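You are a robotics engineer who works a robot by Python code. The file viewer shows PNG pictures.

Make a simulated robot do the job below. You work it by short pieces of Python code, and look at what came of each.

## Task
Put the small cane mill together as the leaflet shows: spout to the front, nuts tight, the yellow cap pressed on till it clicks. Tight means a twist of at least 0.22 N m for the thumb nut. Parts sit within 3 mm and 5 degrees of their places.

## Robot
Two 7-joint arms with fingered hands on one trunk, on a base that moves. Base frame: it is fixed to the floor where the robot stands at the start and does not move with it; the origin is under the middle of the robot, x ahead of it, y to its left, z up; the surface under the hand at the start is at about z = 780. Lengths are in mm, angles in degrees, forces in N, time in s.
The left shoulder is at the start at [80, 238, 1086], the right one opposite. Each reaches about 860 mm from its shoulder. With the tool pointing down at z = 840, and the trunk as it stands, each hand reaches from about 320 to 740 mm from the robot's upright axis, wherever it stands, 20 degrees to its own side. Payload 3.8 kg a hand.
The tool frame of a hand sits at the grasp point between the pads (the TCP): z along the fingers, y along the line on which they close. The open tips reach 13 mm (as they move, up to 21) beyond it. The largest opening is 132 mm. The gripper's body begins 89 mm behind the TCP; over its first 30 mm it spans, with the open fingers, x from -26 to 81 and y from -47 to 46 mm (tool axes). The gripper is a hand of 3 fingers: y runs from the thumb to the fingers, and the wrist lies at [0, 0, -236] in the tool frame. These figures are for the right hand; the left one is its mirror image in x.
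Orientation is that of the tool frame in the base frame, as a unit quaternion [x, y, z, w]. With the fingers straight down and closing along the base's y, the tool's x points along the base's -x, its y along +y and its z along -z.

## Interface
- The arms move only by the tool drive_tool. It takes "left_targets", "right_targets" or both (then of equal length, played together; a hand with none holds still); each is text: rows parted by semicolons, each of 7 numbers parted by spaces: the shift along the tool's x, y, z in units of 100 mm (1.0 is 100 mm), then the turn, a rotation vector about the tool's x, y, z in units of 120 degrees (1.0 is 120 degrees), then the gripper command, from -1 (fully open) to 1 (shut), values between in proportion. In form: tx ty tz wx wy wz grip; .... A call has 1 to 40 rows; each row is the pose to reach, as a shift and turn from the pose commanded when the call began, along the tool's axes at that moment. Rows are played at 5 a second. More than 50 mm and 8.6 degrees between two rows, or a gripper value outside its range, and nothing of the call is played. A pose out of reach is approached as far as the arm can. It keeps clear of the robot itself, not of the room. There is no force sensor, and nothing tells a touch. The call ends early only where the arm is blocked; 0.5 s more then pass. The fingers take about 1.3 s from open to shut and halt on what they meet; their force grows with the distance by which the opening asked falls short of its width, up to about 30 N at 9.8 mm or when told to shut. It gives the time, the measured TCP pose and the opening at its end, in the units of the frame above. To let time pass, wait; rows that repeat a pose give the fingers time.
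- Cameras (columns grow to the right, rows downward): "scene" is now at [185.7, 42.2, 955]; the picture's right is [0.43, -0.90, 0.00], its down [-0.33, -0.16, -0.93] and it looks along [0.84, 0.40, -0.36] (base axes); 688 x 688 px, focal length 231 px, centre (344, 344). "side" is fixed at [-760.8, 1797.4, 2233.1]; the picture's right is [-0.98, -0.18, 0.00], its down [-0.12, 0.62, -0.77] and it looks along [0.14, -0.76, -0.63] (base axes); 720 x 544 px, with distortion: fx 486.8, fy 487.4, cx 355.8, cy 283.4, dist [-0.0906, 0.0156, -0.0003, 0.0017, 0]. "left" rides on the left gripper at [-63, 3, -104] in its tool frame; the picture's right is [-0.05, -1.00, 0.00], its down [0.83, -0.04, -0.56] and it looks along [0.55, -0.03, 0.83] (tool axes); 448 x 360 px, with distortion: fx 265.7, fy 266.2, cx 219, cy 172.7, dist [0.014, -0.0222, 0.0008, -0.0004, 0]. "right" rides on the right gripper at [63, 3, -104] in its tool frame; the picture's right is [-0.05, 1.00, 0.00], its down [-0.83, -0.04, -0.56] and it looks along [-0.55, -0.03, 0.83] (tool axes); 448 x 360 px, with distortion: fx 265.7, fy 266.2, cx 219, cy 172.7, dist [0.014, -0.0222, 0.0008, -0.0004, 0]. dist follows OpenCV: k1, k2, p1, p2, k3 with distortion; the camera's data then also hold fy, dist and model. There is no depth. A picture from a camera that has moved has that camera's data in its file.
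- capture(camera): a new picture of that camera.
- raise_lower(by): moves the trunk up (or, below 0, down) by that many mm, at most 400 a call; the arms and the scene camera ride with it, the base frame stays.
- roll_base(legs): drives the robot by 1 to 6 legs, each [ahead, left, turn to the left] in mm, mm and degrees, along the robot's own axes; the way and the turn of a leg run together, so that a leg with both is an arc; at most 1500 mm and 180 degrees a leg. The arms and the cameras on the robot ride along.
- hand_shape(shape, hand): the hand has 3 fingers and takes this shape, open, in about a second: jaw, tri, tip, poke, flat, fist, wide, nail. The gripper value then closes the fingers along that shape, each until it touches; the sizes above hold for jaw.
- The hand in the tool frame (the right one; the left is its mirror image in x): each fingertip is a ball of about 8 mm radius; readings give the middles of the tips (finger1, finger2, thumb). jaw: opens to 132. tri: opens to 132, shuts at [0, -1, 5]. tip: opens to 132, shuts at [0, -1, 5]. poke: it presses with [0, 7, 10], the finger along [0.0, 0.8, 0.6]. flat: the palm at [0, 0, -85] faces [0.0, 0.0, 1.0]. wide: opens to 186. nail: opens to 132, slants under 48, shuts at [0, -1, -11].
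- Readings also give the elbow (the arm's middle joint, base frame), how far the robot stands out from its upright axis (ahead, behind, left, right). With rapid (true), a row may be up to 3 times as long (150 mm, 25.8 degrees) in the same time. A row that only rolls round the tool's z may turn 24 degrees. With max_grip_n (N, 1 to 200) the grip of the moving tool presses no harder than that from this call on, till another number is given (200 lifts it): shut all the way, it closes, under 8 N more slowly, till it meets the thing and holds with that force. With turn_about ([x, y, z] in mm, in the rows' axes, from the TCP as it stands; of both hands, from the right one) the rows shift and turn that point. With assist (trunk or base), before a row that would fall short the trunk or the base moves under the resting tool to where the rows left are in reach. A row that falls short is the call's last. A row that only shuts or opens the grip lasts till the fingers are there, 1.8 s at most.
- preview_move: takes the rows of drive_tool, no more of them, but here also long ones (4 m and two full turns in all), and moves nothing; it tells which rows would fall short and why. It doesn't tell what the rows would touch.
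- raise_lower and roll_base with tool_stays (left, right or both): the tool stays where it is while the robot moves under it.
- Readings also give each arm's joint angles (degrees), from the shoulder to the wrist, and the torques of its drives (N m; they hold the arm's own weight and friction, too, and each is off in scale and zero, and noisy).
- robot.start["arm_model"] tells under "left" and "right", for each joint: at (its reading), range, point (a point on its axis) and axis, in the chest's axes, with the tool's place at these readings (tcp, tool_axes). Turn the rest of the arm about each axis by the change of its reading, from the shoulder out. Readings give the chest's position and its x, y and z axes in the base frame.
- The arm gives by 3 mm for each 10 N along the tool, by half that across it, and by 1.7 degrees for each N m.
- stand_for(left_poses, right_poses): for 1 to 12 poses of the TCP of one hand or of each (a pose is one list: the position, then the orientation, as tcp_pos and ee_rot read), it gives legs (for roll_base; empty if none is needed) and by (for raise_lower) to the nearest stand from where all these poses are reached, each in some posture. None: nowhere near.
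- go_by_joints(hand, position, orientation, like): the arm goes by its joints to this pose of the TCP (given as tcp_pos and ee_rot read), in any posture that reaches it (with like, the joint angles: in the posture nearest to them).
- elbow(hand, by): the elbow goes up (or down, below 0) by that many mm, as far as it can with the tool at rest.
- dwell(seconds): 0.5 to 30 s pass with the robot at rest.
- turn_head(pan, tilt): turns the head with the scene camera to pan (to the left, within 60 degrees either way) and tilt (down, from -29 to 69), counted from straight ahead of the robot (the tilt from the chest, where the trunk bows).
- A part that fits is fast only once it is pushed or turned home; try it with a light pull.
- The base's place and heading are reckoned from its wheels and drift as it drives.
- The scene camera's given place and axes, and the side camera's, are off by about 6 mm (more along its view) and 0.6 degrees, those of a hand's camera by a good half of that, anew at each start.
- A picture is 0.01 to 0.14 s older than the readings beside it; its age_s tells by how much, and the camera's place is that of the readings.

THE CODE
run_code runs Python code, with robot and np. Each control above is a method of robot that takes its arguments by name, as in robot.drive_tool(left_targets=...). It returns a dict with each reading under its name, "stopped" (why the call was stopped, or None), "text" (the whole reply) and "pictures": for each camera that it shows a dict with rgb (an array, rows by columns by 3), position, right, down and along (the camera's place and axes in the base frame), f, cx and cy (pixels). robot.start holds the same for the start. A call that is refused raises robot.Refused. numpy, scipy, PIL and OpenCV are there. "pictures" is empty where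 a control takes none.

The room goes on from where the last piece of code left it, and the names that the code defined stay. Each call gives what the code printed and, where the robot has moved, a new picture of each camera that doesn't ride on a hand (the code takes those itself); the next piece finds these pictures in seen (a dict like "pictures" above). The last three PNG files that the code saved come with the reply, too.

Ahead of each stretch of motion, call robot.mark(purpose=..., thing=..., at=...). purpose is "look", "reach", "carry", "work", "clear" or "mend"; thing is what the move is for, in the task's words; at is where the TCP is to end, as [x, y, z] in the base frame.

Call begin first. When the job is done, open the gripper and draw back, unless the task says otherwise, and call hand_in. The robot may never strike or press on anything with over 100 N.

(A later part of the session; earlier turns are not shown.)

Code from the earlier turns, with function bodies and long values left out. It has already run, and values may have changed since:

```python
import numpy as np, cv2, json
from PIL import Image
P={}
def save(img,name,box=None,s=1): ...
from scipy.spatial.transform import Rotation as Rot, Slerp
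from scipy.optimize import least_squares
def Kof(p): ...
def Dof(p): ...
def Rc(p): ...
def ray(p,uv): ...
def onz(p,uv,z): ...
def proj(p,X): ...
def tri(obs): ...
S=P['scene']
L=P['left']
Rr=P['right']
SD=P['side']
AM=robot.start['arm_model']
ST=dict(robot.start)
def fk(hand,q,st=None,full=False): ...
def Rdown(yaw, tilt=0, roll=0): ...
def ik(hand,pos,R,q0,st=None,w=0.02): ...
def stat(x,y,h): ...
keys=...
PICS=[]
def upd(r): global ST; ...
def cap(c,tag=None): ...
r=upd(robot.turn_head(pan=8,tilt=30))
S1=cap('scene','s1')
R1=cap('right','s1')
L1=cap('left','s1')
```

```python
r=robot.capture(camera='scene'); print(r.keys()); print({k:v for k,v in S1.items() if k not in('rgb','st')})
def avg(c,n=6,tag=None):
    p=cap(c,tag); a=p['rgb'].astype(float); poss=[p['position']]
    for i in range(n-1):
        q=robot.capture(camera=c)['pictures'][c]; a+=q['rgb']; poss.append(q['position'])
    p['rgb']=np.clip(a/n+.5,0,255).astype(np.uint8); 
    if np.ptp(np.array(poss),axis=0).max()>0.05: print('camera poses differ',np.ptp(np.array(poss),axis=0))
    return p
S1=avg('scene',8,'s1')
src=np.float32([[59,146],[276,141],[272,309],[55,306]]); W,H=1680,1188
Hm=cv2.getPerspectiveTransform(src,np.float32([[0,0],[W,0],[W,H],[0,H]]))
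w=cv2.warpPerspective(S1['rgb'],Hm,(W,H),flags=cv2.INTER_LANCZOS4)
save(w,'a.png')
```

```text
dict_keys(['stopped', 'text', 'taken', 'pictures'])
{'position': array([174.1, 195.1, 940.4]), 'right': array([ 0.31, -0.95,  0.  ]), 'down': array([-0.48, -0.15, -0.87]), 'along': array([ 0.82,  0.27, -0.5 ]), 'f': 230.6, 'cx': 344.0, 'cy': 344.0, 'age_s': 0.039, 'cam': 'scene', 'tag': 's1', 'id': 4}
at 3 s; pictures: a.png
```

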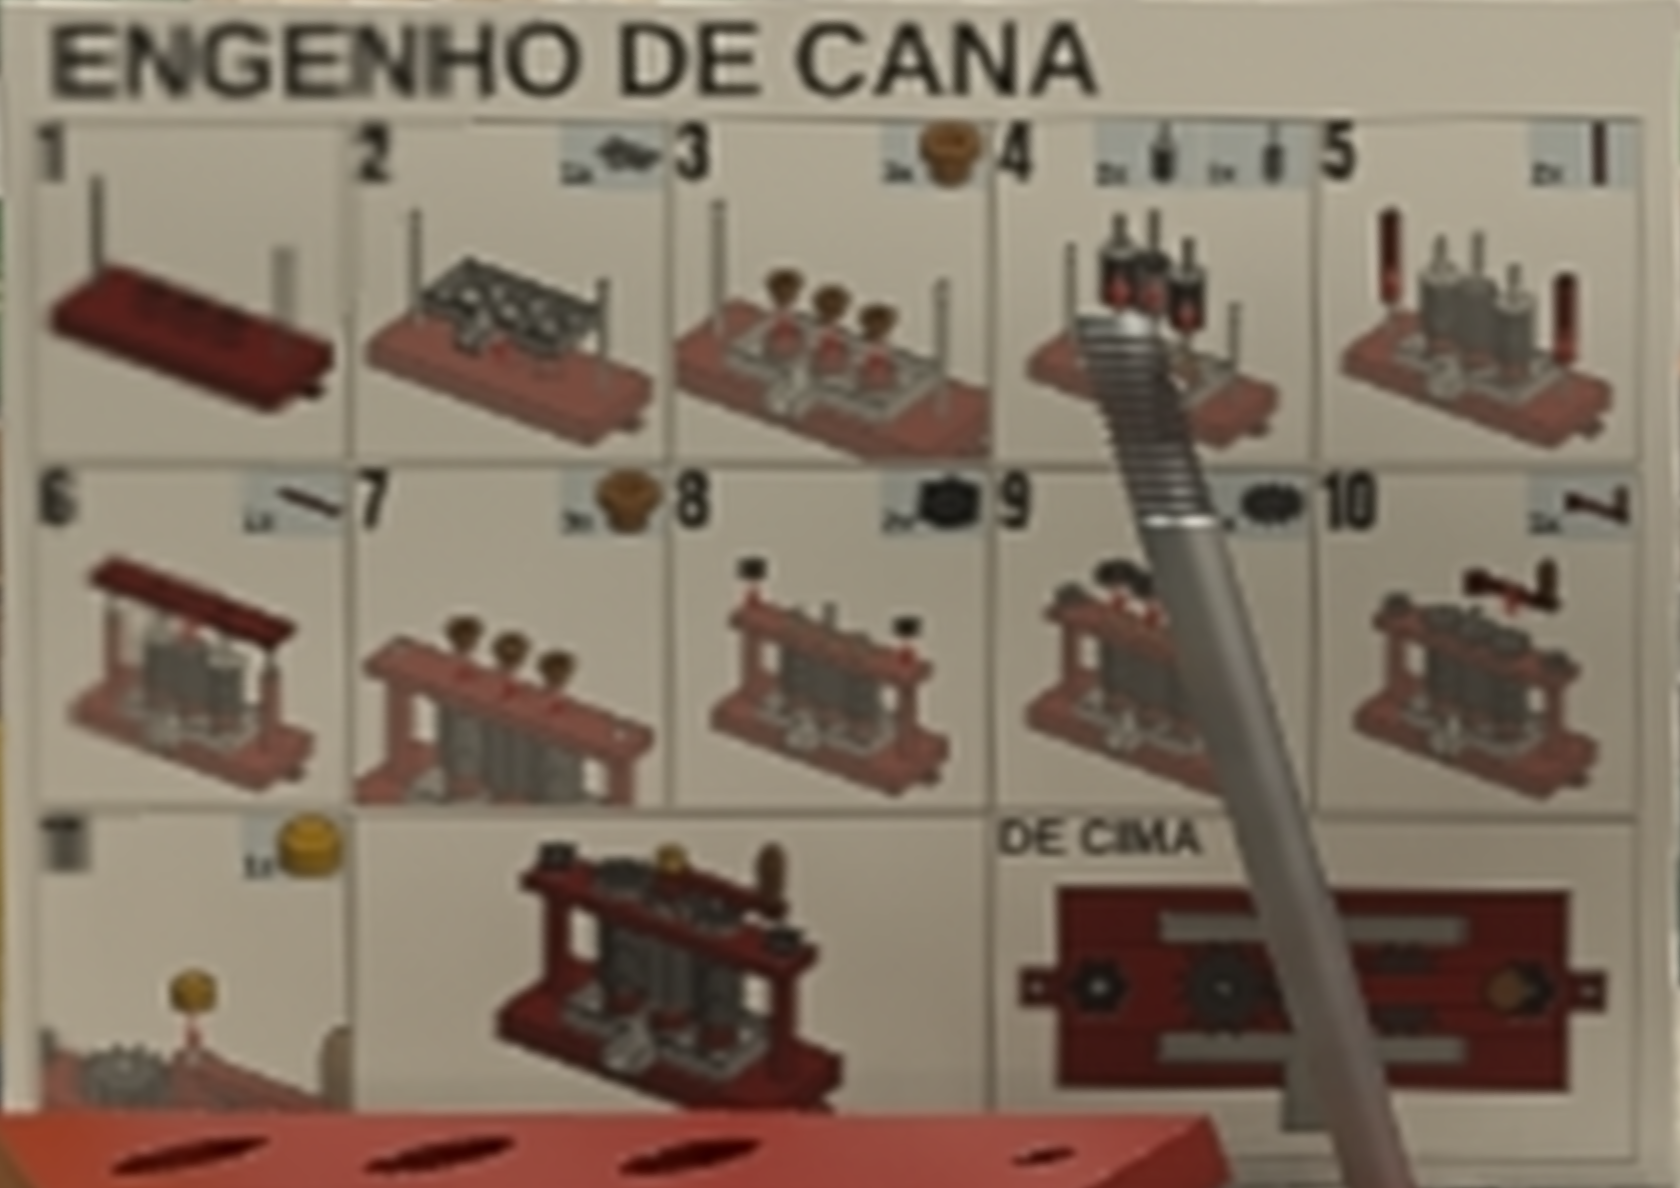

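```python
R1=avg('right',6,'s1');L1=avg('left',6,'s1')
def view(p,name,box=None,s=4,curves=(),pts=(),grid=10,gamma=1.0):
    a=p['rgb'] if isinstance(p,dict) else p
    if box is None: box=(0,0,a.shape[1],a.shape[0])
    x0,y0,x1,y1=[int(v) for v in box]
    M=np.float32([[s,0,-(x0-.5)*s-.5],[0,s,-(y0-.5)*s-.5]])
    b=cv2.warpAffine(a,M,(int((x1-x0)*s),int((y1-y0)*s)),flags=cv2.INTER_CUBIC)
    if gamma!=1: b=(255*(b/255.)**gamma).astype(np.uint8)
    b=np.ascontiguousarray(b)
    T=lambda uv:(np.atleast_2d(uv)@M[:,:2].T+M[:,2])
    if grid:
        for x in range((x0//grid+1)*grid,x1,grid):
            u=int(round(T([x,0])[0,0])); cv2.line(b,(u,0),(u,8),(255,255,0),1)
            if grid*s>=36 or x%(2*grid)==0: cv2.putText(b,str(x),(u-12,20),0,.4,(255,255,0),1,cv2.LINE_AA)
        for y in range((y0//grid+1)*grid,y1,grid):
            v=int(round(T([0,y])[0,1])); cv2.line(b,(0,v),(8,v),(255,255,0),1); cv2.putText(b,str(y),(10,v+4),0,.4,(255,255,0),1,cv2.LINE_AA)
    cols=[(0,255,0),(0,255,255),(255,0,255),(255,255,255)]
    for i,c in enumerate(curves):
        uv=T(c if np.shape(c)[1]==2 else proj(p,c))
        if np.abs(uv).max()<3e4: cv2.polylines(b,[np.round(uv*16).astype(np.int32)],False,cols[0],1,cv2.LINE_AA,4)
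    for c in pts:
        c=np.atleast_2d(c)
        for uv in T(c if c.shape[1]==2 else proj(p,c)):
            if np.abs(uv).max()<3e4: cv2.circle(b,tuple(int(v) for v in np.round(uv*16)),24,(0,255,255),-1,cv2.LINE_AA,4)
    if name: Image.fromarray(b).save(name)
    return b
view(R1,'a.png',(100,10,380,170),5)
view(R1,'b.png',(180,155,300,255),10)
view(S1,'c.png',(180,170,520,410),4)
```

```text
at 3 s; pictures: a.png, b.png, c.png
```

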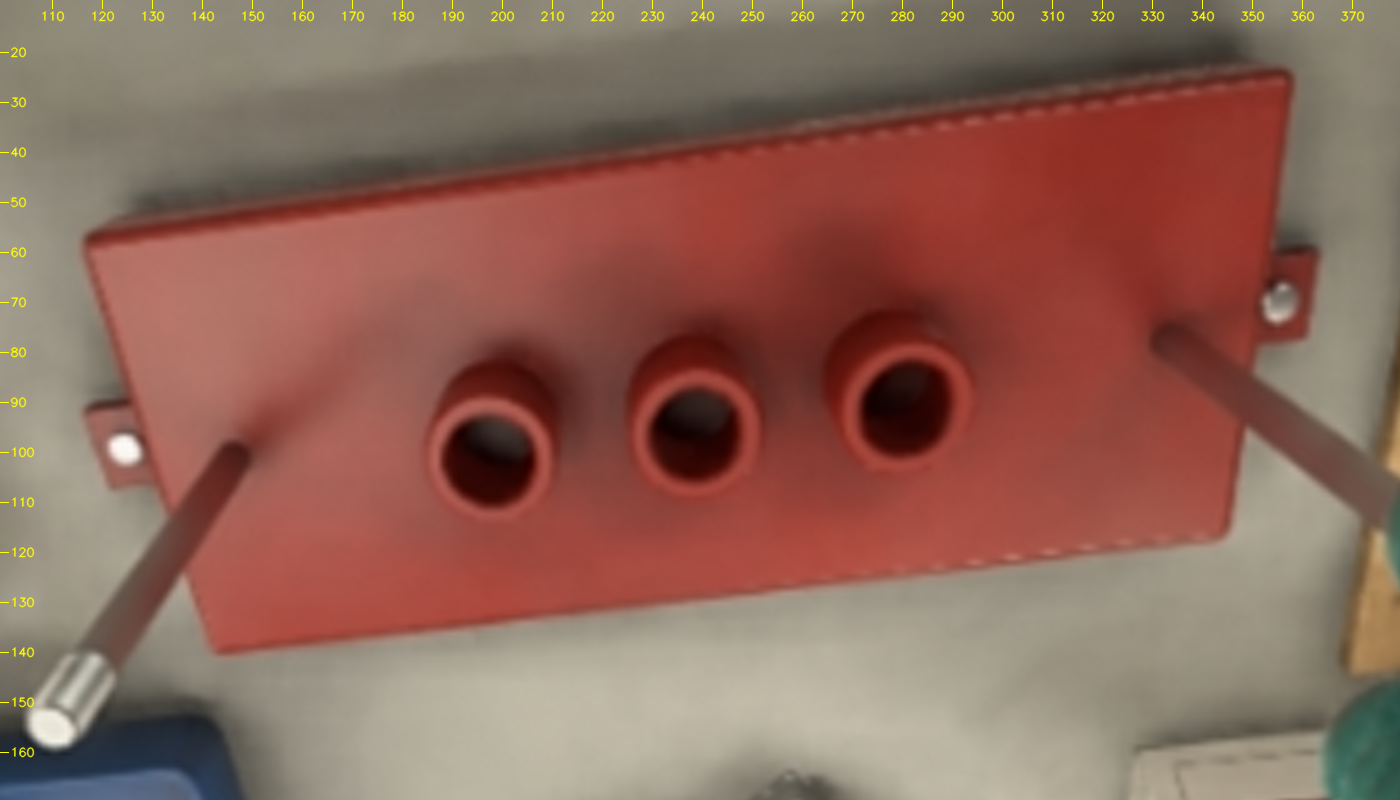

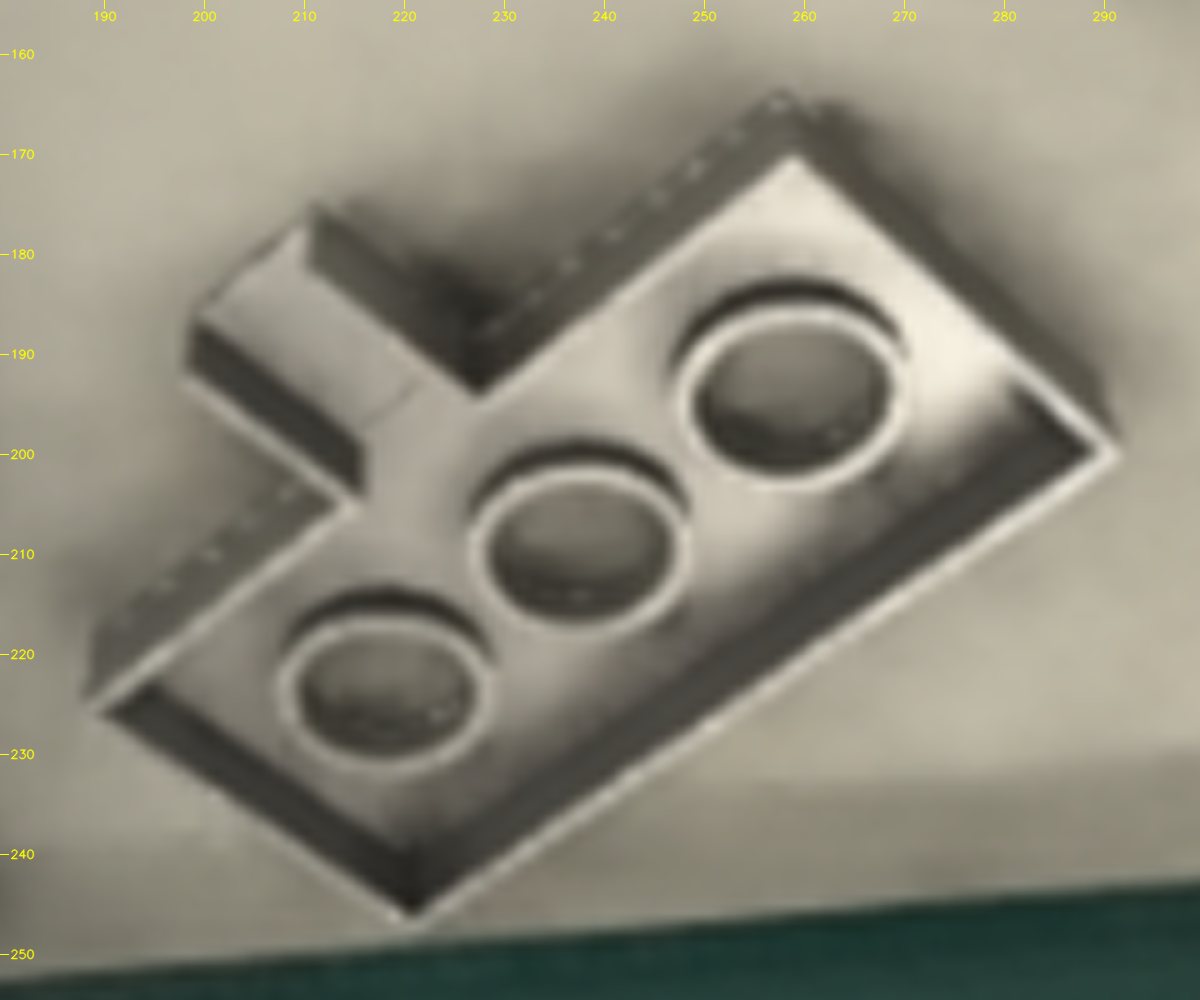

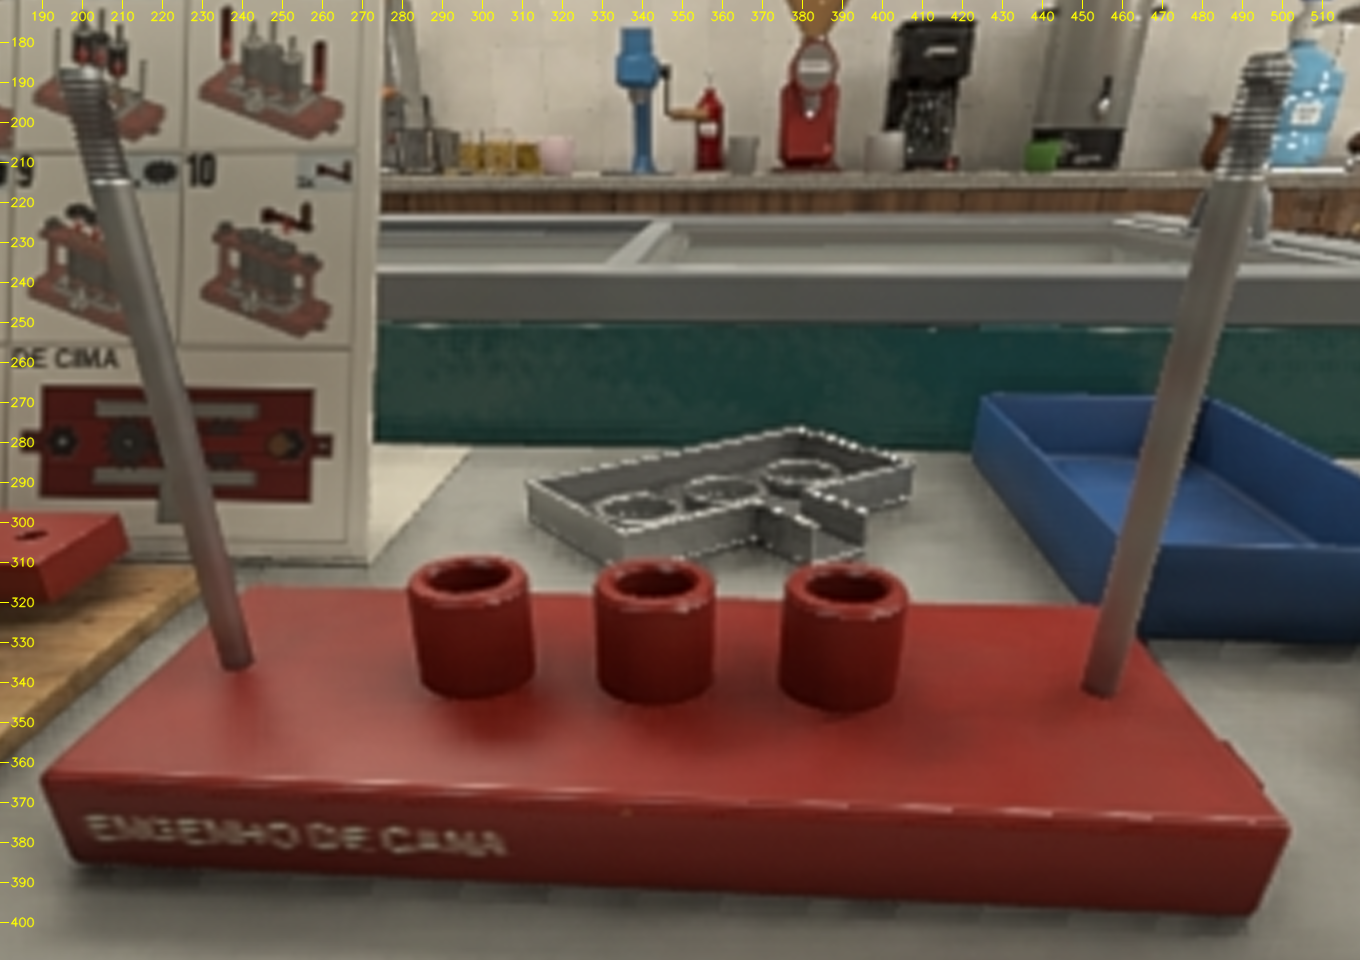

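```python
from scipy.ndimage import map_coordinates
PAR={};PRI={};OBS=[]
def par(n,v,s=None):
    PAR[n]=float(v); PRI[n]=(float(v),s if s else 1e3)
for c,(sp,sz,sr) in dict(left=(2.2,3,.25),right=(2.2,3,.25),scene=(4,7,.4),side=(4,7,.4)).items():
    for i in range(6): par(f'{c}{i}',0,[sp,sp,sz,sr,sr,sr][i])
par('odx',0,3);par('ody',0,3);par('odh',0,.5)
def cam(p,A=None):
    A=A or PAR; c=p['cam']; R=Rc(p); o=np.array(p['position'],float)
    d=np.array([A[f'{c}{i}'] for i in range(6)])
    if f'v{p["id"]}_0' in A: d=d+np.array([A[f'v{p["id"]}_{i}'] for i in range(6)])
    o=o+R@d[:3]; R=R@Rot.from_rotvec(np.radians(d[3:])).as_matrix()
    if p['tag']=='start' or c=='side':
        Z=Rot.from_euler('z',A['odh'],degrees=True).as_matrix(); o=Z@o+[A['odx'],A['ody'],0]; R=Z@R
    q={k:p[k] for k in p if k in('f','fy','cx','cy','dist','rgb')}; q.update(position=o,right=R[:,0],down=R[:,1],along=R[:,2]); return q
def viewpar(p,sp=.35,sr=.06):
    if f'v{p["id"]}_0' not in PAR:
        for i in range(6): par(f'v{p["id"]}_{i}',0,sp if i<3 else sr)
def px(box,s,X,Y): return np.array([(X+.5)/s+box[0]-.5,(Y+.5)/s+box[1]-.5])
def frame(A,n,loc):
    h=np.radians(A[n+'h']);c,s=np.cos(h),np.sin(h);loc=np.atleast_2d(np.array(loc,float))
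    return np.stack([A[n+'x']+c*loc[:,0]-s*loc[:,1],A[n+'y']+s*loc[:,0]+c*loc[:,1],loc[:,2]],1)
def addpt(p,fn,uv,sig=.5,tag=''):
    viewpar(p); OBS.append(dict(p=p,fn=fn,uv=np.atleast_2d(uv),n=None,sig=sig,tag=tag))
def resid(o,A,cache):
    i=o['p']['id']
    if i not in cache: cache[i]=cam(o['p'],A)
    c=cache[i]; d=proj(c,o['fn'](A,c['position']))-o['uv']
    return (d.ravel() if o['n'] is None else (d*o['n']).sum(1))
class Rec(dict):
    def __getitem__(s,k): s.used.add(k); return dict.__getitem__(s,k)
def solve(obs=None,free=None,it=6,show=False):
    global COV
    obs=OBS if obs is None else obs
    for o in obs:
        A=Rec(PAR);A.used=set();resid(o,A,{});o['used']=A.used
    names=sorted(set().union(*[o['used'] for o in obs]))
    if free is not None: names=[n for n in names if free(n)]
    ix={n:i for i,n in enumerate(names)}
    for k in range(it):
        cache={};r0=[resid(o,PAR,cache) for o in obs]
        off=np.cumsum([0]+[len(r) for r in r0]);J=np.zeros((off[-1],len(names)))
        for n in names:
            A=dict(PAR);A[n]+=1e-3; c2={} if (n[:-1] in('left','right','scene','side') or n[0]=='v' or n.startswith('od')) else cache
            for j,o in enumerate(obs):
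                if n in o['used']: J[off[j]:off[j+1],ix[n]]=(resid(o,A,c2)-r0[j])/1e-3
        r=np.concatenate(r0);sg=np.concatenate([np.full(len(x),o['sig']) for x,o in zip(r0,obs)])
        w=1/sg/(np.sqrt(1+(r/np.minimum(sg,.6)/2)**2) if k>=2 else 1)
        Jw=J*w[:,None];ps=np.array([PRI[n][1] for n in names]);pm=np.array([PAR[n]-PRI[n][0] for n in names])
        Hh=Jw.T@Jw+np.diag(1/ps**2);dx=-np.linalg.solve(Hh,Jw.T@(r*w)+pm/ps**2)
        for n in names: PAR[n]+=dx[ix[n]]
    COV=dict(zip(names,np.sqrt(np.diag(np.linalg.inv(Hh)))))
    cache={};rs=[resid(o,PAR,cache) for o in obs]
    if show:
        for o,r in zip(obs,rs): print(o['p']['id'],o['tag'],len(r),'rms %.2f'%np.sqrt(np.mean(r**2)),r.round(1) if len(r)<3 else '')
    print('median abs px %.2f'%np.median(np.abs(np.concatenate(rs))))
def pp(*pre):
    print('  '.join(f'{n}={PAR[n]:.2f}({COV.get(n,0):.2f})' for n in PAR if n.startswith(pre)))
for n,v in dict(mx=388,my=258,mh=14,mzt=780,mzb=805,mzs=835,mzp=955,md=48,mp=118,ma=150,mb=60,mzc=790,mc=160).items(): par(n,v)
def M(u,v,z): return lambda A,o=None: frame(A,'m',[u*A['mb'] if u else 0,v(A),A[z]])
F=dict(FL=M(-1,lambda A:A['ma'],'mzb'),FR=M(-1,lambda A:-A['ma'],'mzb'),BL=M(1,lambda A:A['ma'],'mzb'),BR=M(1,lambda A:-A['ma'],'mzb'),
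 FLb=M(-1,lambda A:A['ma'],'mzt'),FRb=M(-1,lambda A:-A['ma'],'mzt'),
 sL=M(0,lambda A:A['md'],'mzs'),sM=M(0,lambda A:0,'mzs'),sR=M(0,lambda A:-A['md'],'mzs'),
 pL=M(0,lambda A:A['mp'],'mzp'),pR=M(0,lambda A:-A['mp'],'mzp'),pLb=M(0,lambda A:A['mp'],'mzb'),pRb=M(0,lambda A:-A['mp'],'mzb'),
 cL=M(0,lambda A:A['mc'],'mzc'),cR=M(0,lambda A:-A['mc'],'mzc'))
def addpts(p,box,s,d,sig=.5):
    for k,xy in d.items(): addpt(p,F[k],px(box,s,*xy),sig,k)
addpts(R1,(100,10),5,dict(FR=(84,240),FL=(1293,76),BL=(1228,538),BR=(216,655),sR=(491,459),sM=(696,432),sL=(906,406),pR=(51,727),pRb=(235,455),pLb=(1168,341),cR=(124,448),cL=(1280,301)))
addpts(S1,(180,170),4,dict(FL=(43,774),FR=(1290,822),FLb=(76,863),FRb=(1253,914),BL=(247,588),sL=(468,579),sM=(655,584),sR=(846,587),pL=(79,73),pR=(1271,59),pLb=(237,663),pRb=(1101,690)))
addpts(S,(120,240),4,dict(FL=(54,546),FR=(978,648),FLb=(76,614),FRb=(972,735),BR=(1014,467),sL=(420,410),sM=(557,419),sR=(702,428),pL=(143,48),pR=(926,42),pLb=(260,467),pRb=(923,532),cR=(1036,598)))
addpts(Rr,(0,0),2,dict(FR=(572,89),BR=(601,261),sR=(764,152),sM=(857,125),pR=(724,272),pRb=(627,177),cR=(565,183)),.7)
addpts(L,(0,0),2,dict(FL=(314,93)),.7)
solve(show=True);pp('m');pp('right','scene','left','od')
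```

```text
8 FR 2 rms 0.49 [-0.6  0.3]
8 FL 2 rms 0.15 [ 0.2 -0.1]
8 BL 2 rms 0.23 [-0.  -0.3]
8 BR 2 rms 0.50 [-0.7 -0.3]
8 sR 2 rms 0.08 [0.1 0.1]
8 sM 2 rms 0.30 [0.2 0.4]
8 sL 2 rms 0.28 [0.2 0.4]
8 pR 2 rms 0.46 [ 0.2 -0.6]
8 pRb 2 rms 0.14 [-0.2  0.1]
8 pLb 2 rms 0.43 [-0.  -0.6]
8 cR 2 rms 0.17 [0.2 0.1]
8 cL 2 rms 0.14 [0.  0.2]
7 FL 2 rms 0.83 [-1.2  0.1]
7 FR 2 rms 0.32 [ 0.4 -0.2]
7 FLb 2 rms 0.21 [-0.2 -0.2]
7 FRb 2 rms 0.17 [-0.2 -0.1]
7 BL 2 rms 0.62 [ 0.8 -0.4]
7 sL 2 rms 0.14 [ 0.2 -0.1]
7 sM 2 rms 0.22 [ 0.  -0.3]
7 sR 2 rms 0.07 [0.1 0. ]
7 pL 2 rms 0.23 [0.3 0.2]
7 pR 2 rms 0.01 [0. 0.]
7 pLb 2 rms 0.48 [0.2 0.7]
7 pRb 2 rms 0.37 [-0.5  0.2]
0 FL 2 rms 1.03 [-0.6 -1.3]
0 FR 2 rms 0.85 [-1.2  0. ]
0 FLb 2 rms 0.81 [1.1 0.3]
0 FRb 2 rms 0.26 [-0.3 -0.1]
0 BR 2 rms 0.46 [-0.5 -0.4]
0 sL 2 rms 0.07 [0.1 0. ]
0 sM 2 rms 0.26 [-0.   0.4]
0 sR 2 rms 0.64 [0.1 0.9]
0 pL 2 rms 0.38 [-0.5 -0.3]
0 pR 2 rms 0.36 [ 0.4 -0.3]
0 pLb 2 rms 0.87 [0.6 1.1]
0 pRb 2 rms 0.37 [0.4 0.4]
0 cR 2 rms 0.10 [ 0.1 -0. ]
2 FR 2 rms 2.72 [2.6 2.9]
2 BR 2 rms 0.35 [ 0.5 -0.2]
2 sR 2 rms 0.28 [0.2 0.4]
2 sM 2 rms 0.56 [-0.1  0.8]
2 pR 2 rms 0.28 [-0.2  0.3]
2 pRb 2 rms 1.02 [-0.8 -1.2]
2 cR 2 rms 0.35 [-0.2 -0.5]
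1 FL 2 rms 0.22 [0.1 0.3]
median abs px 0.25
mx=393.11(2.00)  my=270.18(1.70)  mh=13.80(0.21)  mzt=783.10(3.31)  mzb=811.04(3.16)  mzs=840.80(3.01)  mzp=957.63(2.53)  md=51.79(0.46)  mp=125.03(0.96)  ma=148.04(1.14)  mb=57.86(0.50)  mzc=791.47(3.33)  mc=161.73(1.27)
left0=0.62(1.96)  left1=2.18(1.91)  left2=2.17(2.86)  left3=-0.21(0.23)  left4=0.07(0.24)  left5=-0.02(0.25)  right0=1.21(1.67)  right1=3.00(1.82)  right2=2.92(2.13)  right3=-0.16(0.15)  right4=-0.09(0.16)  right5=0.23(0.17)  scene0=-3.46(1.79)  scene1=0.84(2.49)  scene2=-2.23(1.92)  scene3=-0.25(0.17)  scene4=-0.10(0.21)  scene5=0.28(0.11)  odx=0.94(0.99)  ody=-0.11(1.56)  odh=-0.09(0.16)
at 3 s; pictures: none, as the robot has not moved
```

```python
for n,v in dict(tx=610,ty=300,th=55,tzr=802,tzg=795,ta=88,tb=42,tsw=15,tsl=80).items(): par(n,v)
PRI['mzt']=(780,1.5)
def T_(u,v,z,n='t'): return lambda A,o=None: frame(A,n,[u(A),v(A),A[z]])
tb=lambda s:(lambda A:s*A['tb']); ta=lambda s:(lambda A:s*A['ta'])
F.update(tFL=T_(tb(-1),ta(1),'tzr'),tFR=T_(tb(-1),ta(-1),'tzr'),tBL=T_(tb(1),ta(1),'tzr'),tBR=T_(tb(1),ta(-1),'tzr'),
 tFLb=T_(tb(-1),ta(1),'mzt'),tFRb=T_(tb(-1),ta(-1),'mzt'),tBLb=T_(tb(1),ta(1),'mzt'),
 thL=T_(tb(0),lambda A:A['md'],'tzg'),thM=T_(tb(0),ta(0),'tzg'),thR=T_(tb(0),lambda A:-A['md'],'tzg'),
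 tsL=T_(lambda A:-A['tsl'],lambda A:A['tsw'],'tzr'),tsR=T_(lambda A:-A['tsl'],lambda A:-A['tsw'],'tzr'))
addpts(R1,(180,155),10,dict(tFL=(793,153),tBL=(1124,455),tBR=(410,928),tFR=(82,708),thL=(791,397),thM=(579,548),thR=(384,693),tsL=(310,264),tsR=(183,380),tFLb=(785,88),tFRb=(92,630)))
addpts(S1,(180,170),4,dict(tBL=(526,483),tBR=(801,427),tFR=(914,460),tFL=(622,531),tBLb=(529,524),tFRb=(911,497),thL=(638,504),thM=(722,488),thR=(799,471),tsL=(812,524),tsR=(866,513)),.6)
solve();pp('m');pp('t');pp('right','scene')
# ---- motion helpers
CMD={h:(np.array(ST[h+'_tcp_pos'],float),Rot.from_quat(ST[h+'_ee_rot']).as_matrix()) for h in('left','right')}
GRIP={'left':-1.,'right':-1.}
def meas(h): return np.array(ST[h+'_tcp_pos'],float),Rot.from_quat(ST[h+'_ee_rot']).as_matrix()
def yawof(R): return np.degrees(np.arctan2(R[1,0],R[0,0]))%360
def ang(R1_,R2_): return np.degrees(Rot.from_matrix(R1_.T@R2_).magnitude())
print(ST['head pan, tilt'],ST['left_tcp_pos'],ST['right_tcp_pos'],ST['left_ee_rot'],ST['right_ee_rot'],ST['chest position'])
r=robot.preview_move(left_targets='0 0 0.1 0 0 0 -1'); print(r)
```

```text
median abs px 0.24
mx=394.08(1.83)  my=270.29(1.69)  mh=13.81(0.21)  mzt=780.51(1.37)  mzb=808.52(1.35)  mzs=838.37(1.32)  mzp=955.67(1.36)  md=51.97(0.37)  mp=125.50(0.73)  ma=148.73(0.86)  mb=58.14(0.41)  mzc=788.83(1.54)  mc=162.44(0.98)
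tx=619.94(2.92)  ty=306.61(2.11)  th=51.68(0.29)  tzr=801.65(1.51)  tzg=792.95(1.59)  ta=89.30(0.67)  tb=44.47(0.52)  tsw=16.44(0.61)  tsl=84.64(0.87)
right0=1.25(1.66)  right1=2.63(1.80)  right2=3.86(1.85)  right3=-0.21(0.14)  right4=-0.10(0.16)  right5=0.20(0.17)  scene0=-3.32(1.72)  scene1=1.87(1.43)  scene2=-1.44(1.78)  scene3=-0.40(0.13)  scene4=-0.10(0.19)  scene5=0.30(0.11)
[8.0, 30.0] [230.1, 515.4, 1089.0] [348.6, 240.7, 1065.9] [-0.085, 0.996, 0.0, -0.001] [-0.086, 0.996, 0.0, 0.0] [23.7, 155.9, 1088.3]
{'stopped': None, 'text': 'every row is in reach\nleft fingertips at the last pose, as now bent (base frame): [[230.0, 590.0, 1074.0], [206.0, 586.0, 1074.0], [243.0, 441.0, 1075.0]]', 'every row is in reach': '', 'left fingertips at the last pose, as now bent (base frame)': [[230.0, 590.0, 1074.0], [206.0, 586.0, 1074.0], [243.0, 441.0, 1075.0]], 'pictures': {}}
at 3 s; pictures: scene, side
```

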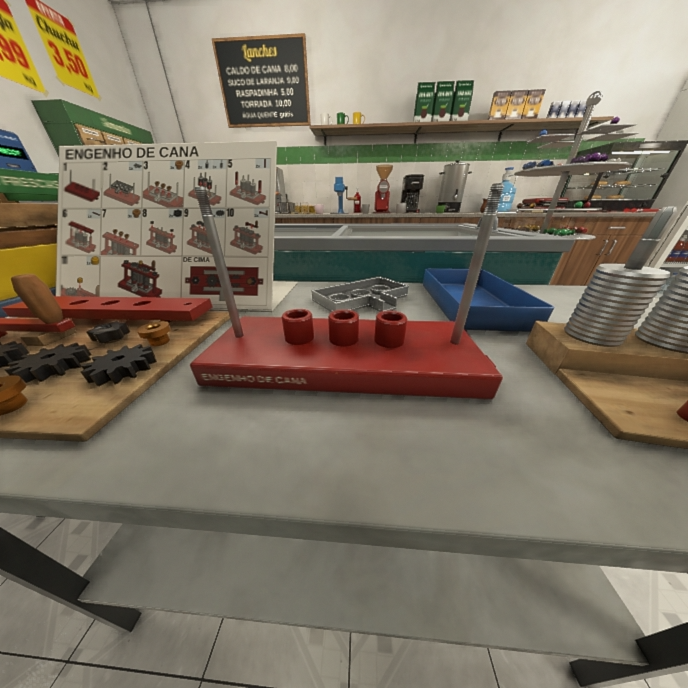

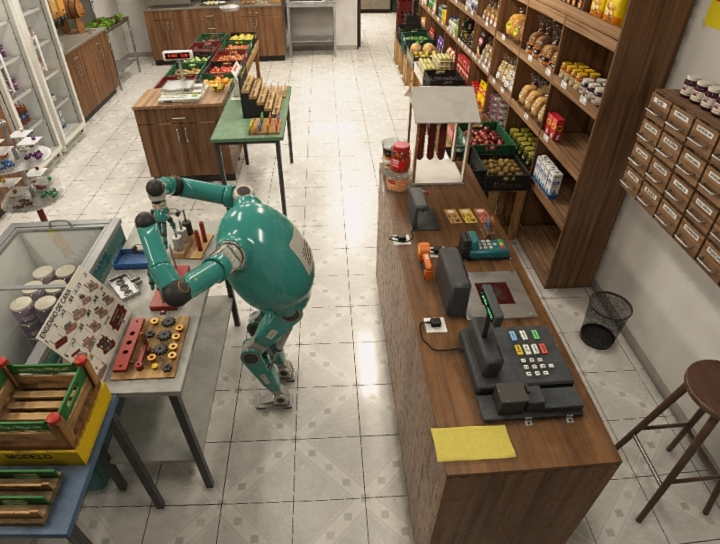

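```python
def viewpar(p,sp=.7,sr=.07):
    if f'v{p["id"]}_0' not in PAR:
        for i in range(6): par(f'v{p["id"]}_{i}',0,sp if i<3 else sr)
for n in PRI:
    if n[0]=='v' and n[-1] in '012': PRI[n]=(0,.7)
CMD['right']=(np.array([348.4,239.8,1065.4]),Rdown(189.8)); CMD['left']=(np.array([230.2,515.3,1089.2]),Rdown(189.8))
LOG=[]
def W(p=None,R=None,g=None,step=45,r=0,rs=8.2): return dict(p=p,R=R,g=g,step=step,r=r,rs=rs)
def path(h,wps,n=None,ease=True):
    p,R=CMD[h];g=GRIP[h];K=[dict(p=p,R=R,g=g,r=0)]
    for w in wps:
        w=dict(w);q=K[-1]
        w['p']=q['p'] if w['p'] is None else np.array(w['p'],float)
        w['R']=q['R'] if w['R'] is None else (Rdown(w['R']) if np.isscalar(w['R']) else w['R'])
        w['g']=q['g'] if w['g'] is None else w['g'];K.append(w)
    m=len(K)-1;N=200;ts=np.linspace(0,m,m*N+1)
    Ps=np.array([np.interp(ts,range(m+1),[k['p'][i] for k in K]) for i in range(3)]).T
    for j in range(1,m):
        r=K[j]['r']
        if r>0:
            l0=np.linalg.norm(K[j]['p']-K[j-1]['p']);l1=np.linalg.norm(K[j+1]['p']-K[j]['p'])
            if min(l0,l1)<1: continue
            a=int(N*min(.5 if K[j-1]['r']>0 else .95,r/l0));b=int(N*min(.5 if K[j+1]['r']>0 else .95,r/l1))
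            A,B,C=Ps[j*N-a].copy(),K[j]['p'],Ps[j*N+b].copy()
            t=np.r_[np.linspace(0,.5,a+1)[:-1],np.linspace(.5,1,b+1)][:,None];Ps[j*N-a:j*N+b+1]=(1-t)**2*A+2*t*(1-t)*B+t*t*C
    sl=Slerp(range(m+1),Rot.from_matrix([k['R'] for k in K]));Gs=np.interp(ts,range(m+1),[k['g'] for k in K])
    seg=np.minimum((ts[1:]-1e-9).astype(int),m-1)
    da=np.array([ang(K[j]['R'],K[j+1]['R'])/N/K[j+1]['rs'] for j in range(m)])[seg]
    dp=np.linalg.norm(np.diff(Ps,axis=0),axis=1)/np.array([K[j+1]['step'] for j in range(m)])[seg]
    c=np.r_[0,np.cumsum(np.maximum(np.maximum(da,dp),np.abs(np.diff(Gs))/.5)+1e-9)]
    k=max(1,int(np.ceil(c[-1]+(1 if ease and c[-1]>2.5 else 0)-1e-4)));k=max(k,n or 0)
    wt=np.ones(k)
    if ease and k>=c[-1]+1-1e-3 and k>2: wt[0]=wt[-1]=.5
    t=np.interp(np.cumsum(wt)/wt.sum()*c[-1],c,ts);t[-1]=m
    return [(np.array([np.interp(x,ts,Ps[:,i]) for i in range(3)]),sl(x).as_matrix(),float(np.interp(x,ts,Gs))) for x in t]
def rows(h,ps):
    p0,R0=CMD[h]
    return '; '.join(' '.join('%.5f'%v for v in np.r_[R0.T@(p-p0)/100,np.degrees(Rot.from_matrix(R0.T@R).as_rotvec())/120,np.clip(g,-1,1)]) for p,R,g in ps)
def rep(h):
    p,R=meas(h);pc,Rc_=CMD[h]
    print(h,'cmd',pc.round(1),'yaw %.1f'%yawof(Rc_),'meas-cmd',(p-pc).round(1),np.degrees(Rot.from_matrix(R@Rc_.T).as_rotvec()).round(2),'gap',ST[h+'_finger_gap'],'q',ST[h+'_joint angles'],'t',ST['time'])
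def play(ps,check=True,dry=False,**kw):
    args={h+'_targets':rows(h,ps[h]) for h in ps}
    if check or dry:
        r=robot.preview_move(**args)
        if dry or 'every row is in reach' not in r['text']:
            print(len(list(ps.values())[0]),'rows;',r['text'])
            if not dry: raise RuntimeError('not in reach')
            return
    r=upd(robot.drive_tool(**args,**kw))
    for h in ps:
        CMD[h]=ps[h][-1][:2];GRIP[h]=ps[h][-1][2];rep(h)
        LOG.append((h,CMD[h],meas(h),dict(ST)))
    ex=[l for l in r['text'].split('\n') if l.split(':')[0] not in robot.start]
    if ex: print('TEXT:',ex)
    return r
def go(left=None,right=None,**kw):
    w={h:x for h,x in (('left',left),('right',right)) if x}
    n=max(len(path(h,w[h])) for h in w)
    return play({h:path(h,w[h],n) for h in w},**kw)
_cap=cap
def cap(c,tag=None):
    p=_cap(c,tag); p['cmd']={h:CMD[h] for h in CMD}; return p
lw=[W((400,440,1040),142,g=-.75)];rw=[W((420,90,1050),235)]
go(lw,rw,dry=True)
robot.mark(purpose='reach',thing='juice tray (left hand); right hand toward the rollers',at=[400,440,1040])
go(lw,rw)
print(ST['left_fingertips'],ST['chest position'])
L2=avg('left',4,'a');R2=avg('right',4,'a')
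view(L2,'l.png',s=2.5,grid=20);view(R2,'r.png',s=2.5,grid=20)
```

```text
7 rows; every row is in reach
left fingertips at the last pose, as now bent (base frame): [[455.0, 491.0, 1035.0], [436.0, 506.0, 1035.0], [354.0, 381.0, 1036.0]]
right fingertips at the last pose, as now bent (base frame): [[353.0, 123.0, 1046.0], [366.0, 142.0, 1046.0], [481.0, 47.0, 1047.0]]
left cmd [ 400.  440. 1040.] yaw 142.0 meas-cmd [-0.9  2.  -1.7] [0.15 0.07 0.19] gap 111.8 q [114.7, 75.6, -57.9, 108.2, -70.5, 106.9, -74.1] t 5.2
right cmd [ 420.   90. 1050.] yaw 235.0 meas-cmd [ 1.3 -1.   1.5] [ 0.05 -0.1  -0.08] gap 131.7 q [125.1, 66.8, -64.0, 112.6, 115.2, -102.7, -56.6] t 5.2
TEXT: ["left joints allow a turn about the tool's z of: [100.0, -250.0]", "right joints allow a turn about the tool's z of: [240.0, -120.0]"]
[[-11.4, 64.3, 4.5], [11.5, 65.3, 5.0], [0.7, -66.0, 3.6]] [23.9, 156.3, 1089.4]
at 5 s; pictures: scene, side, l.png, r.png
```

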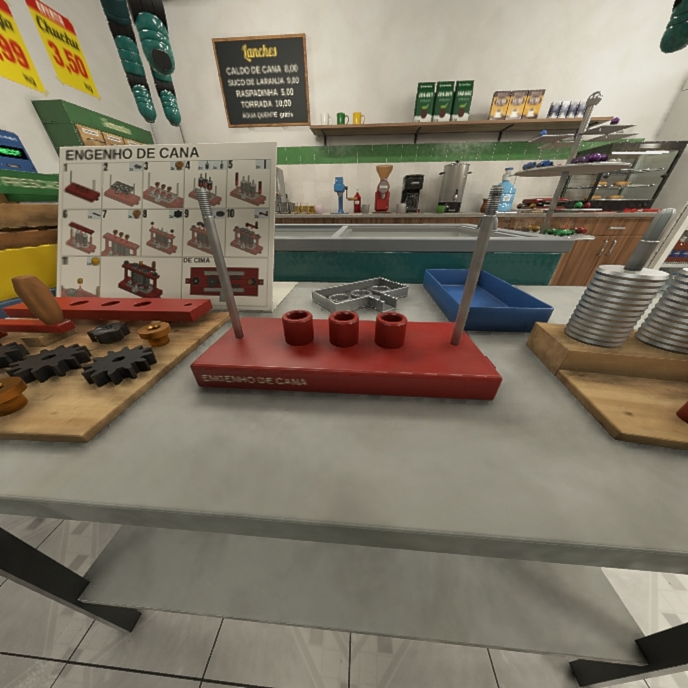

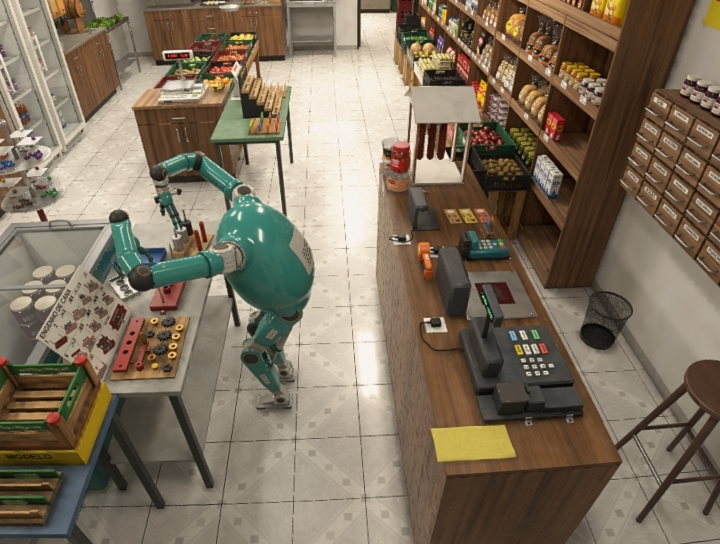

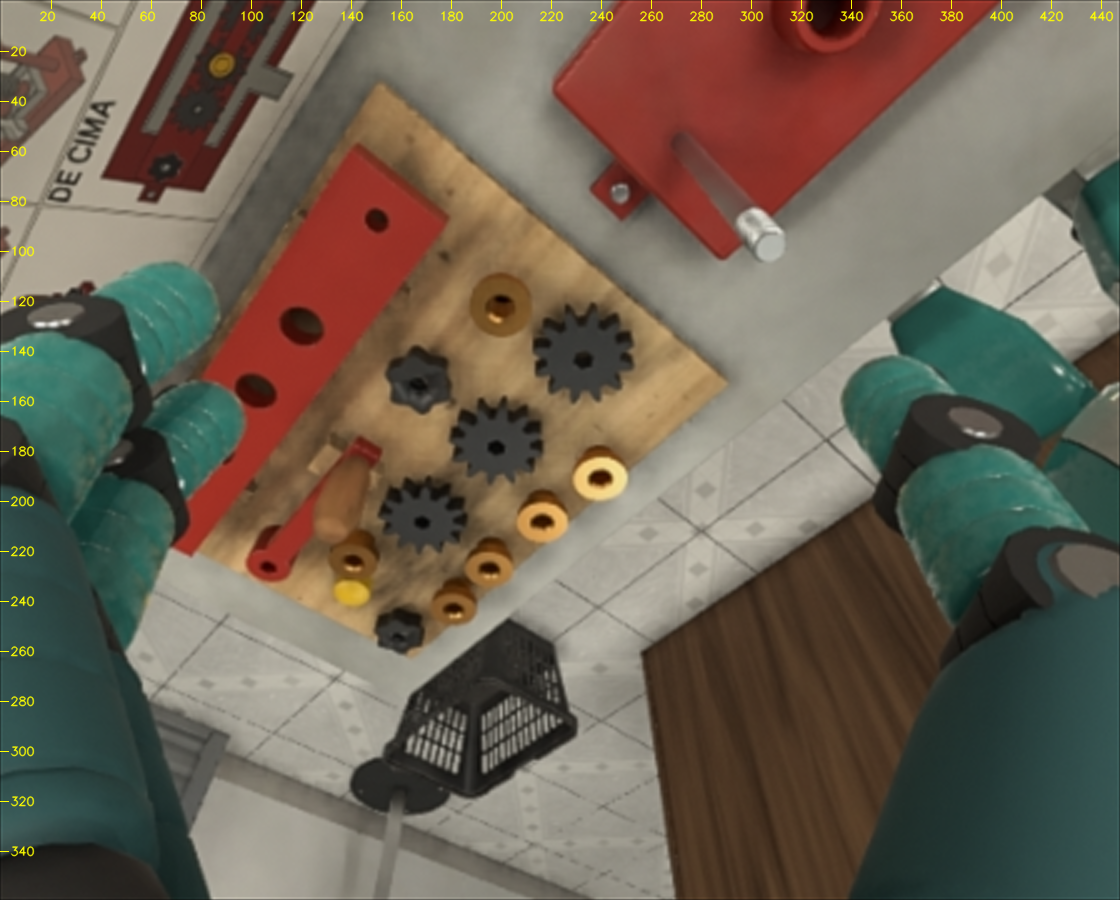

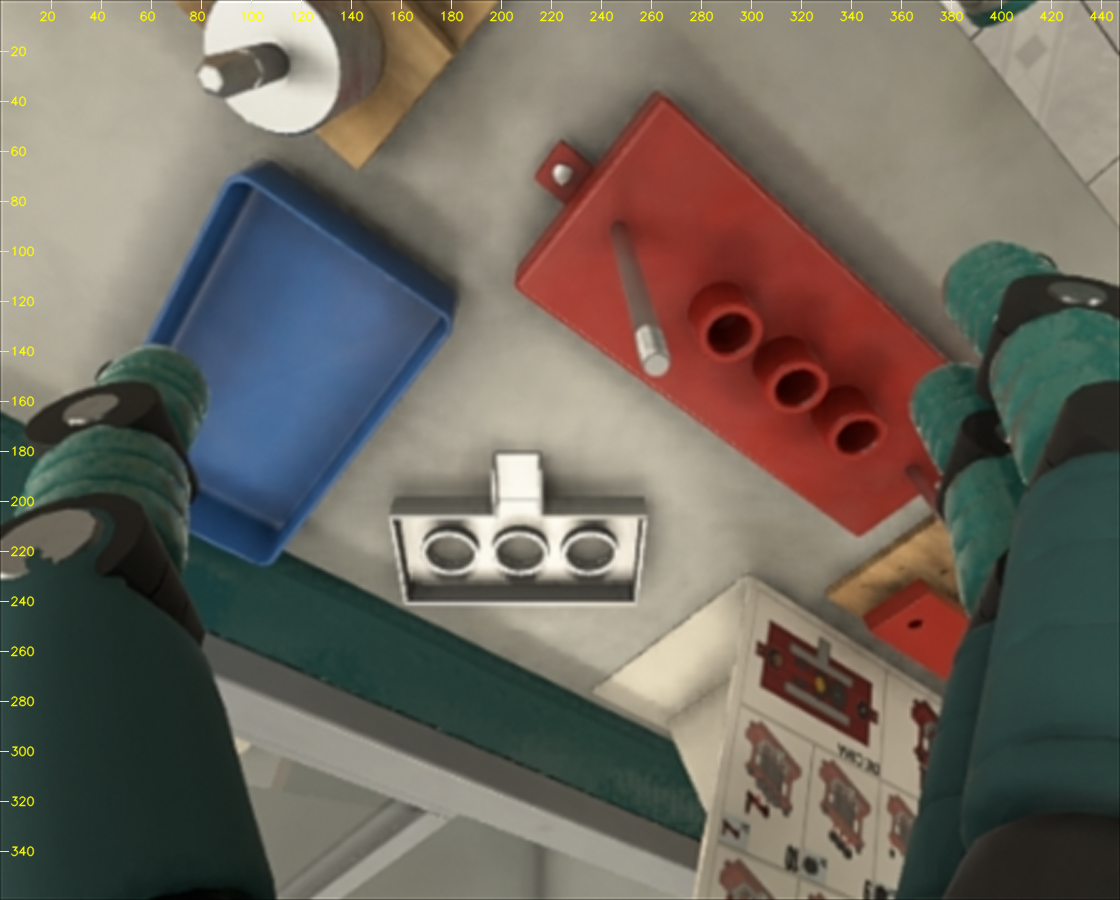

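```python
addpts(L2,(0,0),2.5,dict(BL=(553,90),FL=(724,261),cL=(620,192),pL=(768,245),pLb=(682,142)),.7)
addpts(R2,(0,0),2.5,dict(FR=(657,91),BR=(515,283),BL=(860,536),cR=(563,173),pR=(655,363),pRb=(620,229),sR=(732,333),sM=(799,387),sL=(856,436),
   tFR=(389,515),tFL=(649,514),tBL=(636,603),tBR=(404,604),thR=(450,552),thM=(520,551),thL=(590,551)),.6)
solve();pp('m');pp('t');pp('left','right','scene')
gp=frame(PAR,'t',[0,31,885])[0]; print(gp)
lw=[W((gp[0]-30,gp[1]+5,1010),PAR['th']+90,r=70),W(gp)];rw=[W((455,-25,1040),284)]
go(lw,rw,dry=True)
```

```text
median abs px 0.27
mx=393.98(1.00)  my=267.48(0.97)  mh=13.67(0.18)  mzt=780.55(1.30)  mzb=808.71(1.29)  mzs=838.69(1.26)  mzp=956.16(1.24)  md=52.05(0.32)  mp=125.66(0.60)  ma=149.16(0.71)  mb=58.22(0.34)  mzc=789.13(1.47)  mc=162.58(0.81)
tx=621.36(1.54)  ty=303.48(1.27)  th=51.60(0.25)  tzr=801.38(1.42)  tzg=792.29(1.49)  ta=89.84(0.54)  tb=44.79(0.44)  tsw=16.50(0.61)  tsl=84.99(0.80)
left0=1.75(1.44)  left1=1.66(1.51)  left2=2.65(1.94)  left3=-0.15(0.17)  left4=0.10(0.20)  left5=-0.02(0.21)  right0=-1.25(1.15)  right1=2.30(1.17)  right2=2.99(1.77)  right3=-0.28(0.11)  right4=-0.20(0.13)  right5=0.27(0.15)  scene0=-1.30(1.32)  scene1=1.91(1.38)  scene2=-3.17(1.63)  scene3=-0.45(0.12)  scene4=0.02(0.17)  scene5=0.36(0.10)
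[597.06 322.74 885.  ]
9 rows; every row is in reach
left fingertips at the last pose, as now bent (base frame): [[647.0, 366.0, 880.0], [628.0, 381.0, 880.0], [556.0, 271.0, 881.0]]
right fingertips at the last pose, as now bent (base frame): [[386.0, -55.0, 1036.0], [380.0, -31.0, 1036.0], [528.0, -7.0, 1037.0]]
at 5 s; pictures: scene, side
```

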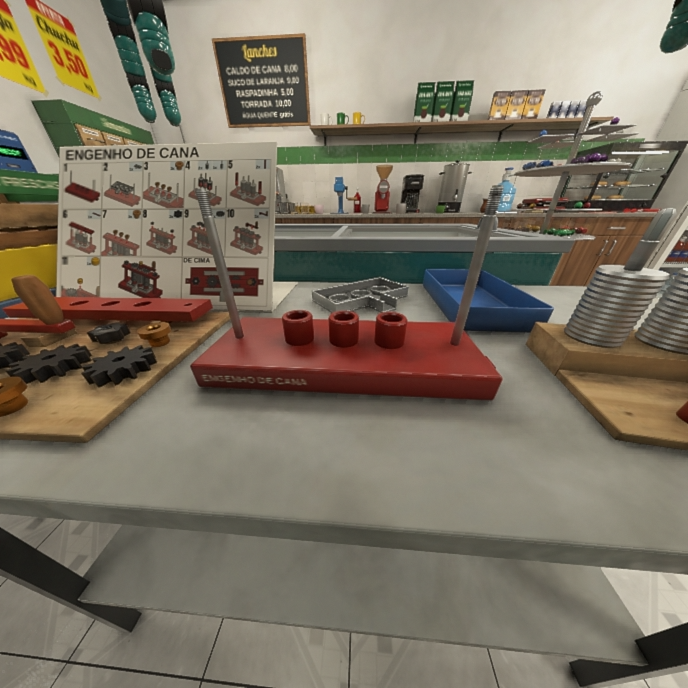

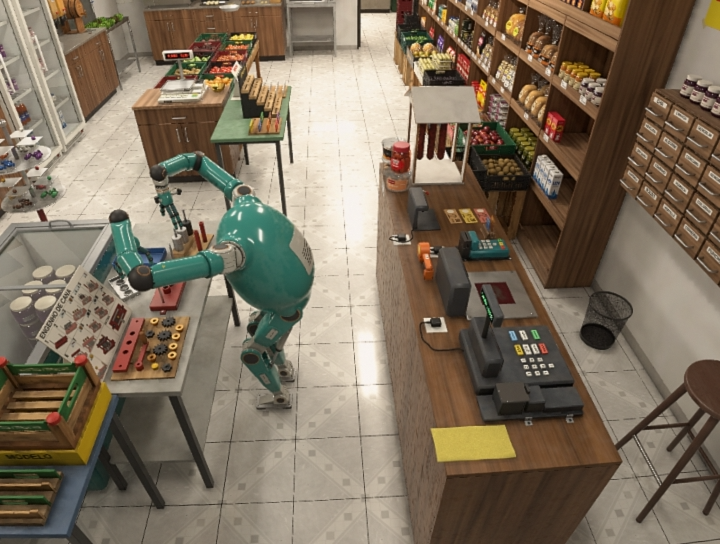

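```python
robot.mark(purpose='reach',thing='juice tray (left hand); right hand above the rollers',at=gp.tolist())
go(lw,rw,check=False)
print(ST['left_fingertips'],ST['chest position'])
L3=avg('left',4,'a');R3=avg('right',4,'a');S3=avg('scene',4,'a')
def circ(c,r,a0=0,a1=360,n=40):
    a=np.radians(np.linspace(a0,a1,n));return np.asarray(c,float)+np.stack([r*np.cos(a),r*np.sin(a),0*a],1)
def fp(k): return F[k](PAR)[0]
view(cam(L3),'l.png',s=2.5,grid=20,pts=[fp(k) for k in F]);view(cam(R3),'r.png',s=2.5,grid=20,pts=[fp(k) for k in F])
```

```text
left cmd [597.1 322.7 885. ] yaw 141.6 meas-cmd [ 0.3  1.7 -0.4] [ 0.22 -0.08  0.23] gap 114.2 q [113.7, 35.6, -73.8, 58.0, -88.3, 91.9, -90.9] t 7.5
right cmd [ 455.  -25. 1040.] yaw 284.0 meas-cmd [-0.6 -0.8  0.4] [0.23 0.11 0.22] gap 131.7 q [112.8, 83.6, -55.5, 113.4, 112.6, -106.7, -123.0] t 7.5
TEXT: ["left joints allow a turn about the tool's z of: [80.0, -260.0]", "right joints allow a turn about the tool's z of: [300.0, -50.0]"]
[[-11.6, 65.9, 4.0], [11.7, 65.9, 5.0], [-0.9, -66.8, 4.3]] [25.2, 156.5, 1088.4]
at 8 s; pictures: scene, side, l.png, r.png
```

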